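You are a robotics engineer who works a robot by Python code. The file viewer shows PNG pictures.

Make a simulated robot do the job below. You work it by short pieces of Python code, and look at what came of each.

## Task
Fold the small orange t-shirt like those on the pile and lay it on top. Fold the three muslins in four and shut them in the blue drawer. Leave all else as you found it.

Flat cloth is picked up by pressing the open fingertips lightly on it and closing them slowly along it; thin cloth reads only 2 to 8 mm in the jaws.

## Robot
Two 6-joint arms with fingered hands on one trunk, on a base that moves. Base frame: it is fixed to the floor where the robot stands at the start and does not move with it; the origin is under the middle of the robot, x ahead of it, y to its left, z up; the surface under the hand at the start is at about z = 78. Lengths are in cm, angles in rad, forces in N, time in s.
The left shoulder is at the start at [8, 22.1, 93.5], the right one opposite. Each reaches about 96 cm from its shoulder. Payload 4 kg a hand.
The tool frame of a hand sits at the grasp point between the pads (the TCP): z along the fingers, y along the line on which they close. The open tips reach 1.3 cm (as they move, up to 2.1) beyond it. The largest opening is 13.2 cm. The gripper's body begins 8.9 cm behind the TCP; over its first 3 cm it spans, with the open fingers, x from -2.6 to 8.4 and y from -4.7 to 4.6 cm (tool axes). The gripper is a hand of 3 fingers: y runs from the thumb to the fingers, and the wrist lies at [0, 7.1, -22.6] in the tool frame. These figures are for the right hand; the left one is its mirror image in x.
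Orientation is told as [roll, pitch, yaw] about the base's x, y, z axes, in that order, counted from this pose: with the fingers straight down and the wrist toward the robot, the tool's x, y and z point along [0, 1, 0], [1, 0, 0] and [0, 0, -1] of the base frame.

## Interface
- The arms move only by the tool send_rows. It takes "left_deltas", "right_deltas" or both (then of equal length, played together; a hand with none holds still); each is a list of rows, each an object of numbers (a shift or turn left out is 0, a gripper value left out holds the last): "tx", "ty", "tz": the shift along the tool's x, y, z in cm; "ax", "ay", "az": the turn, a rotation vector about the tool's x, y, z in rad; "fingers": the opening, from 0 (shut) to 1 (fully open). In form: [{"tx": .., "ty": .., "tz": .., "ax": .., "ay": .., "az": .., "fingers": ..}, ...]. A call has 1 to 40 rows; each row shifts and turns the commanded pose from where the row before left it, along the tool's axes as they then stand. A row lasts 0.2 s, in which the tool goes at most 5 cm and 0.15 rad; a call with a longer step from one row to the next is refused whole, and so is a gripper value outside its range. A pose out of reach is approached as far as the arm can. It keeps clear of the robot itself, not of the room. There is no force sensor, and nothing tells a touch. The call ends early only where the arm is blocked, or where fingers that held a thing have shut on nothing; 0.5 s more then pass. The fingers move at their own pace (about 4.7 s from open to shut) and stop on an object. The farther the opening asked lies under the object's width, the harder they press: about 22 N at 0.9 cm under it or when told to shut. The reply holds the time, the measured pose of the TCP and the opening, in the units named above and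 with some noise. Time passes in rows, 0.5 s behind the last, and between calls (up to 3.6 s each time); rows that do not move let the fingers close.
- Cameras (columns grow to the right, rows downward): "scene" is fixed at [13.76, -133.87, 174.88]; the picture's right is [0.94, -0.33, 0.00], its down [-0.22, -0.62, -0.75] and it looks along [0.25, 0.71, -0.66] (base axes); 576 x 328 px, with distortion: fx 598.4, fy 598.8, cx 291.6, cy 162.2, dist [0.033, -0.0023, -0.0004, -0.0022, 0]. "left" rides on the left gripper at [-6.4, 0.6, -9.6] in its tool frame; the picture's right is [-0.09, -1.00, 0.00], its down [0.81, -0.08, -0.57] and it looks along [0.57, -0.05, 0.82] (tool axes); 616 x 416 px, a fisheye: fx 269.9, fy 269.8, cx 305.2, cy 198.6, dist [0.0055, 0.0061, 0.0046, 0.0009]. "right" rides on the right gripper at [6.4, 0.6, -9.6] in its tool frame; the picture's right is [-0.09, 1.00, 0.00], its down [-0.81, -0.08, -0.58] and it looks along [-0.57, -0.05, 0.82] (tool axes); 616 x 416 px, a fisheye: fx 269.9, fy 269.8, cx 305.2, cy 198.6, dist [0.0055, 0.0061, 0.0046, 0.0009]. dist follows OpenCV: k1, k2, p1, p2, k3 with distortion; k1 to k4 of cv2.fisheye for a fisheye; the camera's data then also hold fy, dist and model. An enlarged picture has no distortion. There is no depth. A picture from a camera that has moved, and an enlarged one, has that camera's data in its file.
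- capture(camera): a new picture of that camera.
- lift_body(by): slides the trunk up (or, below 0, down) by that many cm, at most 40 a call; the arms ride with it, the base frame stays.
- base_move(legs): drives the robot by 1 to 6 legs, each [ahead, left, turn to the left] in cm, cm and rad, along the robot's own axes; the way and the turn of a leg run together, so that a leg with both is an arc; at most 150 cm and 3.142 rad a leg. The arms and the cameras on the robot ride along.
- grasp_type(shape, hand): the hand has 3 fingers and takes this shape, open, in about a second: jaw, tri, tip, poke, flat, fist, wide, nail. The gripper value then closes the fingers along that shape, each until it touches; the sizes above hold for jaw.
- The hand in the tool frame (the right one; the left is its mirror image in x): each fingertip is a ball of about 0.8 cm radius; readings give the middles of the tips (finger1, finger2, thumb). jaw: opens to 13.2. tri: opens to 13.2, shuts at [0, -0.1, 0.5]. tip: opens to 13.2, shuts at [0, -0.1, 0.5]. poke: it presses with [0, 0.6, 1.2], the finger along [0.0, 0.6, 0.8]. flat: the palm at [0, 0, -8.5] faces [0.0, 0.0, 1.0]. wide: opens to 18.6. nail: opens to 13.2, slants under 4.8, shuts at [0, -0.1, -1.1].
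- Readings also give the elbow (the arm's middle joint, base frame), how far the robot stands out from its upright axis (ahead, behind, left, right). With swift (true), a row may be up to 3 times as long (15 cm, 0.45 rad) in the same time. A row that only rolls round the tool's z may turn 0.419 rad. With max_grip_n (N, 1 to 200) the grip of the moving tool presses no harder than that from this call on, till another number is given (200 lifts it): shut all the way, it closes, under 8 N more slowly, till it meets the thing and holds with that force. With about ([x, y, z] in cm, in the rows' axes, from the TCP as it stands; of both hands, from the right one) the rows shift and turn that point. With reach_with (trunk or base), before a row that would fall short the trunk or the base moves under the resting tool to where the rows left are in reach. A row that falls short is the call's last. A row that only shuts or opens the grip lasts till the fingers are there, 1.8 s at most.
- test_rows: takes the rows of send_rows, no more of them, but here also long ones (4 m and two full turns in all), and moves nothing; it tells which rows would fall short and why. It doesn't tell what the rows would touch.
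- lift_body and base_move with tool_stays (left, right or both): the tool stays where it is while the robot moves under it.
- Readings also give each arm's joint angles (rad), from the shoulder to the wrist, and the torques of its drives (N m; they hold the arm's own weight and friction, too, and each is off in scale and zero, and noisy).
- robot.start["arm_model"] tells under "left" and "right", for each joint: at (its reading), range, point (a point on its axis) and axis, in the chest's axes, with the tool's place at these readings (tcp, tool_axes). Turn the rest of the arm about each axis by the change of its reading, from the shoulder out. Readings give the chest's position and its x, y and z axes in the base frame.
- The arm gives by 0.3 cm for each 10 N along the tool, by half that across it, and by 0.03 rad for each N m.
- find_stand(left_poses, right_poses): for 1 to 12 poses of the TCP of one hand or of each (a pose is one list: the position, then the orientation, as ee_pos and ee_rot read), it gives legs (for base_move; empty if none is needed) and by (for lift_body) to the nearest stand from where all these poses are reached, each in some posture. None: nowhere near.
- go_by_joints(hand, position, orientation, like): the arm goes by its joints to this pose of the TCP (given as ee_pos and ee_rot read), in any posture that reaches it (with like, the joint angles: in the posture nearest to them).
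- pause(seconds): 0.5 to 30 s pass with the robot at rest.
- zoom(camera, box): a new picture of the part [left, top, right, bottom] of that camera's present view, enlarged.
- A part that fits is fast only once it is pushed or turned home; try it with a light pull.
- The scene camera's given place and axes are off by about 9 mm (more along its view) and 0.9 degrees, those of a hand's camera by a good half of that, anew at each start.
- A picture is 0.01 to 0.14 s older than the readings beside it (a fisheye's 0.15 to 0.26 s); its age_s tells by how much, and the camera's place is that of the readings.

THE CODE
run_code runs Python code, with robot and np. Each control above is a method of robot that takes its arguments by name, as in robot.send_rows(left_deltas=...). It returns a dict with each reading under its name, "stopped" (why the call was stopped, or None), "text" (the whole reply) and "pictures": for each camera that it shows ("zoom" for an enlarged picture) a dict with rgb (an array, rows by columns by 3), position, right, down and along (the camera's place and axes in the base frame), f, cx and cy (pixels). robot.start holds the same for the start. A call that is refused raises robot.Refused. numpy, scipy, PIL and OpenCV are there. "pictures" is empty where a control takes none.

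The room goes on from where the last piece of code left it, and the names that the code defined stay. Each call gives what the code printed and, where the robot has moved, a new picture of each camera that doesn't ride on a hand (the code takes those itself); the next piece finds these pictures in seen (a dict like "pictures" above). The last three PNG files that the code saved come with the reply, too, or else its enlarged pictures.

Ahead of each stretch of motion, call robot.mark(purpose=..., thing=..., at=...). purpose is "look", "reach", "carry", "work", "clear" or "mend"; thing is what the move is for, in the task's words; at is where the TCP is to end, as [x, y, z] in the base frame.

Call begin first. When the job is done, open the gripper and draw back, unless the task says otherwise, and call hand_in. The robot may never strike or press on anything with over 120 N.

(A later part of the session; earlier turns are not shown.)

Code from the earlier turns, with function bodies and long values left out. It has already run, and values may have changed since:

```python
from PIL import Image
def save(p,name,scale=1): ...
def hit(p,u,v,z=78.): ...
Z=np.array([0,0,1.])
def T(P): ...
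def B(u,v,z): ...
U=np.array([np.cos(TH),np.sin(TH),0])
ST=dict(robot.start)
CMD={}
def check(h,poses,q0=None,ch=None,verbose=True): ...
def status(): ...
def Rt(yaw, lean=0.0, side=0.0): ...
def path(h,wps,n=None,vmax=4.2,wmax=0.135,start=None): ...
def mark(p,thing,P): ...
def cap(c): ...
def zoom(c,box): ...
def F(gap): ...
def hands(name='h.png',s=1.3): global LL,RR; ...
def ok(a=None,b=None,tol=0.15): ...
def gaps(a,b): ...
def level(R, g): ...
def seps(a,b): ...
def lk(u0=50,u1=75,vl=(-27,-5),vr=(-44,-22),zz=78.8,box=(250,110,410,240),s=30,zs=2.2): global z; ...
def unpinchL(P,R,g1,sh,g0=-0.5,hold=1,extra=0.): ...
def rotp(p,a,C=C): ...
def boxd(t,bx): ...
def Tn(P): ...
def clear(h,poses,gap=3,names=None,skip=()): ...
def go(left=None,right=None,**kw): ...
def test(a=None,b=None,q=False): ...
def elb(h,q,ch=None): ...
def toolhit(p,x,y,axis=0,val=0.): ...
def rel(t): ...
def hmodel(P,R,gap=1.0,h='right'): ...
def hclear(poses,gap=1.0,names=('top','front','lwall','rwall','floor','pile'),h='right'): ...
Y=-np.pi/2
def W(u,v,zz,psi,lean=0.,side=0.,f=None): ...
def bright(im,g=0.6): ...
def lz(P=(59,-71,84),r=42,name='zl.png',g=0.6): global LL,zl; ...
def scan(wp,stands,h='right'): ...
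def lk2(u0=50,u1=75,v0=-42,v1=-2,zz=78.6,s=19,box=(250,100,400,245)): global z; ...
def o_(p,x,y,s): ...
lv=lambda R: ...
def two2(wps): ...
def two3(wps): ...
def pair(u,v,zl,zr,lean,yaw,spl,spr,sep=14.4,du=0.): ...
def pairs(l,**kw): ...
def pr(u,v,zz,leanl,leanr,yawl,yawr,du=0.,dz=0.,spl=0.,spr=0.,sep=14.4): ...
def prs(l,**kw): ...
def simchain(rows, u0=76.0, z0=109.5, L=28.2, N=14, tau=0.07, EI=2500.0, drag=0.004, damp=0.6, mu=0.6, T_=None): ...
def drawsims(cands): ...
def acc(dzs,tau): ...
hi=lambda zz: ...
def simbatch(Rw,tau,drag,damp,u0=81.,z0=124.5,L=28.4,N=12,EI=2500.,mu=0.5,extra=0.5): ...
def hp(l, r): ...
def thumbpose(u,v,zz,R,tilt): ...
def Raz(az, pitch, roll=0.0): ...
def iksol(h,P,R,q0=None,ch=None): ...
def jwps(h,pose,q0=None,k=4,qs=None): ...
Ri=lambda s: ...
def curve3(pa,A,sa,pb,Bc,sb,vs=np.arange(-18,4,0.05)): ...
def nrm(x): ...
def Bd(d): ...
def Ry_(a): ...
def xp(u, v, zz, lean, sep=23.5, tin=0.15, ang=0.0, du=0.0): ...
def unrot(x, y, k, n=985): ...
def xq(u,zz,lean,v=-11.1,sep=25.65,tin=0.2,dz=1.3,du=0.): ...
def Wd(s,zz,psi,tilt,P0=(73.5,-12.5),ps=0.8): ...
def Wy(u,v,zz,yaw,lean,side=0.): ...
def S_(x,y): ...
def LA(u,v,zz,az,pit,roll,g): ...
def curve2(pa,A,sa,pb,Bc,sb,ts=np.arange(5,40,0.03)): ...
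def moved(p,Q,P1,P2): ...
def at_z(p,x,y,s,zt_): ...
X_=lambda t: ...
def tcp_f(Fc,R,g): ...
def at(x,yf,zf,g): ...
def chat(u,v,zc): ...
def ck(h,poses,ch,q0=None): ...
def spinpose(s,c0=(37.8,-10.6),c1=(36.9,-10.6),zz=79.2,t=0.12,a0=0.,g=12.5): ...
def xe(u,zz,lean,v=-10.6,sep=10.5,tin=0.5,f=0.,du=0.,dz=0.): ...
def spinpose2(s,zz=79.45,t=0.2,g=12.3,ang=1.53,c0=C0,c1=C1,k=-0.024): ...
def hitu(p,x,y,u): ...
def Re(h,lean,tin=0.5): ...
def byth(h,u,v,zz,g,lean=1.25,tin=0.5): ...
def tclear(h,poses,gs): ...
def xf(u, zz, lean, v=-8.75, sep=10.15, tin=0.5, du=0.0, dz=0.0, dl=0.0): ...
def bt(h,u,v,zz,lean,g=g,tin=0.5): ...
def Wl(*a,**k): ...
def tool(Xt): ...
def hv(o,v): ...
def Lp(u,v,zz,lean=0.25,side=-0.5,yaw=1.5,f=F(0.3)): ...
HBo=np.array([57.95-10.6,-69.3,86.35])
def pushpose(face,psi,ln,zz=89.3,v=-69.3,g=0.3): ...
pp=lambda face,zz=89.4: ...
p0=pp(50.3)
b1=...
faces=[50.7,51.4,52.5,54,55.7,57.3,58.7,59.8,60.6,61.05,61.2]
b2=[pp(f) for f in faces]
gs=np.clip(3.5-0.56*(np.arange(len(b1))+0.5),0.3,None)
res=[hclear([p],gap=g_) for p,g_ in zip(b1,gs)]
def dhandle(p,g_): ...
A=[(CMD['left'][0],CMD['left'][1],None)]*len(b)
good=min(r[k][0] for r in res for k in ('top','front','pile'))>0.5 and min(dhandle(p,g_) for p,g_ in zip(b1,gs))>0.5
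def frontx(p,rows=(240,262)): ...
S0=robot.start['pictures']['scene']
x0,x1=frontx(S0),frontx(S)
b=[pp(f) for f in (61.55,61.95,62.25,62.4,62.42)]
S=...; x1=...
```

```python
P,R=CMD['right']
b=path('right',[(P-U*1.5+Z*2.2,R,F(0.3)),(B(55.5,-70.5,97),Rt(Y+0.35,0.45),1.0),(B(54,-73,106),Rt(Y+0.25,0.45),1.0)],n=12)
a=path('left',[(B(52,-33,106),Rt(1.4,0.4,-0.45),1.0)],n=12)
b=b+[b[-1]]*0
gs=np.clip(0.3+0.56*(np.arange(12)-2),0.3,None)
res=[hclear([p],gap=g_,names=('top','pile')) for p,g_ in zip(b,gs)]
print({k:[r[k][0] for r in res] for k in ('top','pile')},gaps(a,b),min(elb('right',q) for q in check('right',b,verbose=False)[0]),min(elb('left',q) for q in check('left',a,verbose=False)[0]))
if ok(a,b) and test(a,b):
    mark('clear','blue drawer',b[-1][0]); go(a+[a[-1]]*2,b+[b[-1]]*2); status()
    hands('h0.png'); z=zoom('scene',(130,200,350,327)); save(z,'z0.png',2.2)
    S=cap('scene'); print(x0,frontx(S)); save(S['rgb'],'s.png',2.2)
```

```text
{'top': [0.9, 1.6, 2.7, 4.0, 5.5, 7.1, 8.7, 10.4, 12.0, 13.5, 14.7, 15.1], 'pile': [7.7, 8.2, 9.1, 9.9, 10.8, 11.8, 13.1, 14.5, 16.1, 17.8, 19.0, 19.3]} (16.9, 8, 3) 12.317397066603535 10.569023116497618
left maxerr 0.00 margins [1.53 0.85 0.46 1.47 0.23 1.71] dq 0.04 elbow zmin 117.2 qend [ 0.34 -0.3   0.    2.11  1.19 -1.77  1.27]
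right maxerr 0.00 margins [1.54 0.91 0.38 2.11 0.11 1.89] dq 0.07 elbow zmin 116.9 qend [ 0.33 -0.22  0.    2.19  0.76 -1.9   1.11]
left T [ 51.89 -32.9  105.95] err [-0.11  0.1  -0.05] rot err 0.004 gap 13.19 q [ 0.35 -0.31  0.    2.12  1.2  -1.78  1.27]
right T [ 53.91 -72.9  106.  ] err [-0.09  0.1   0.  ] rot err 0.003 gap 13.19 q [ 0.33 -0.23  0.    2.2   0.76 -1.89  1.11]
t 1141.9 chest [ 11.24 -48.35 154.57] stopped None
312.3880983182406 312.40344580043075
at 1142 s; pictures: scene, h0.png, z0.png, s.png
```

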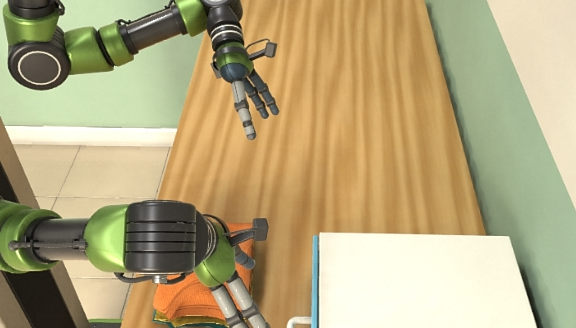

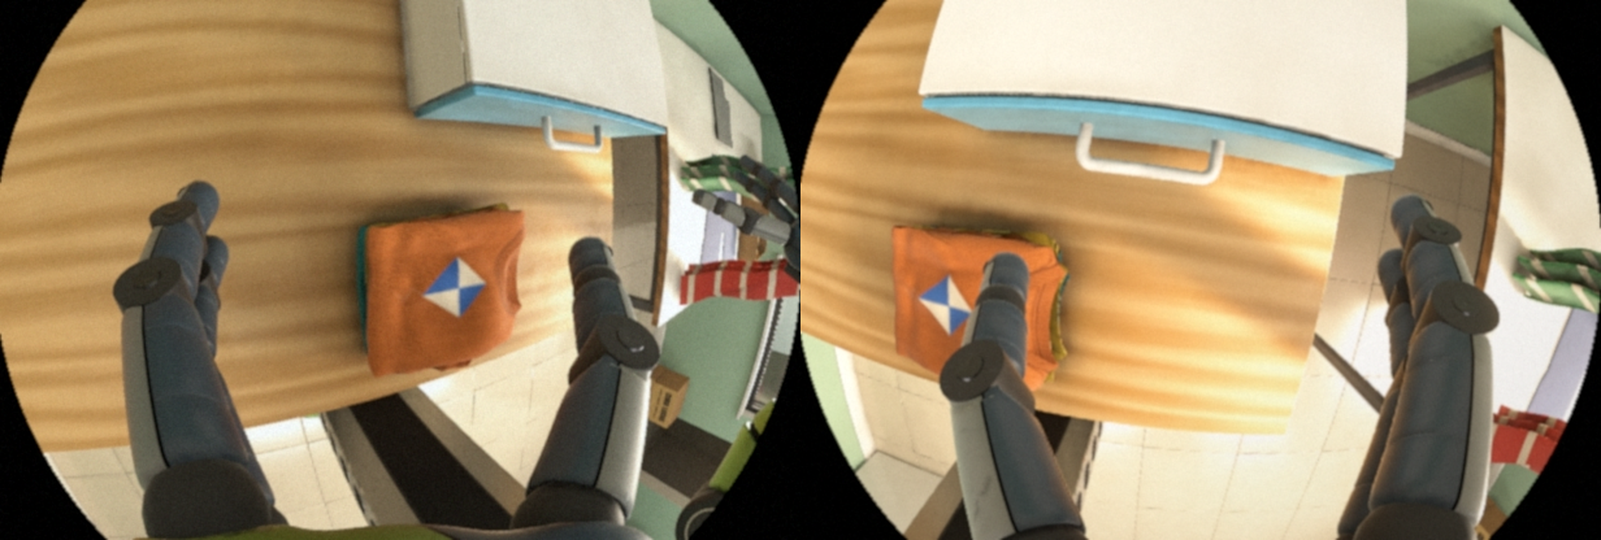

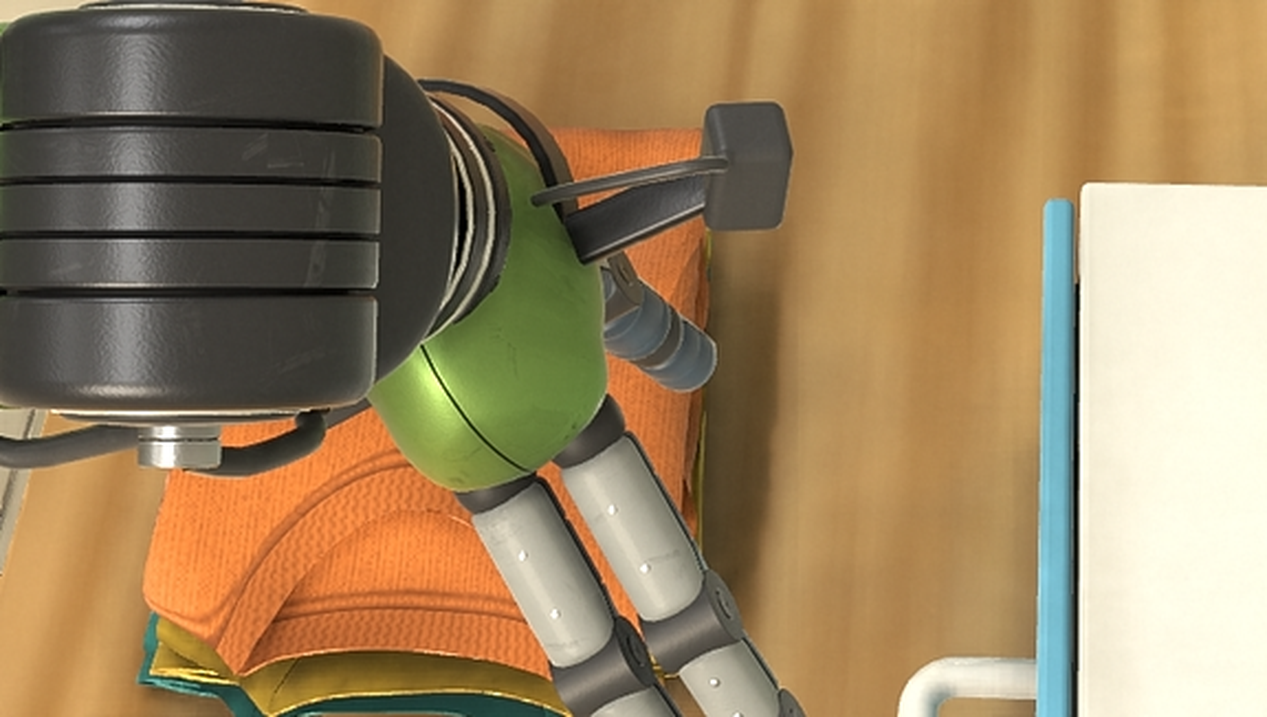

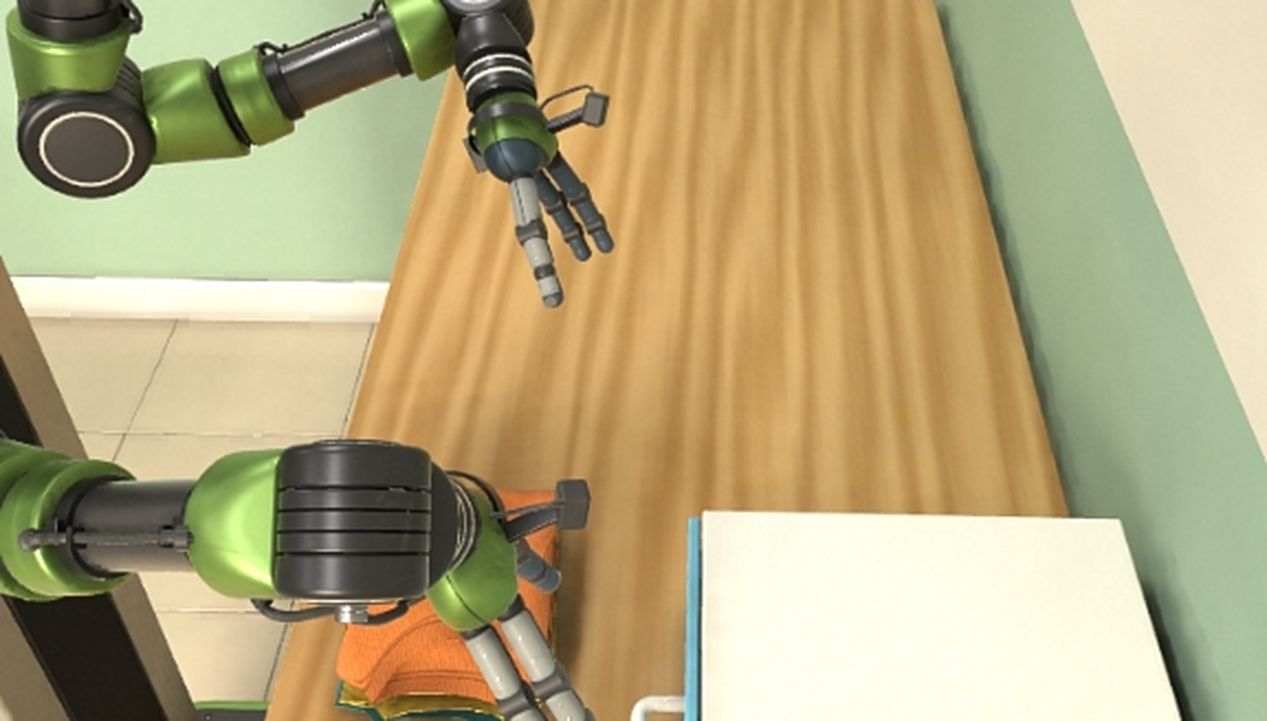

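```python
lz((42,-50,85),r=85,g=0.9)
```

```text
at 1142 s; pictures: zl.png
```

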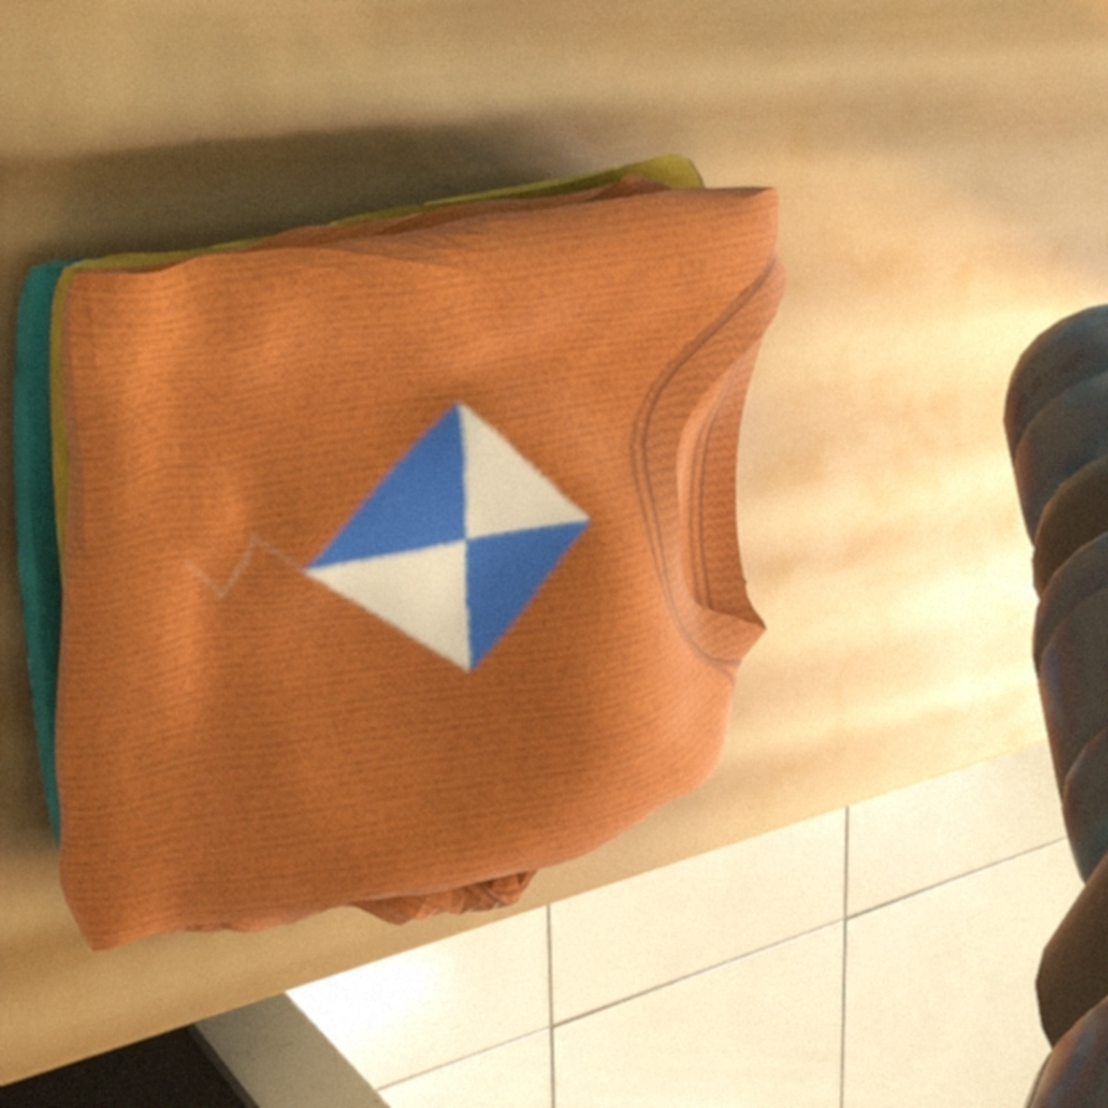

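Request:
hand_in()

```text
Handed in.
```

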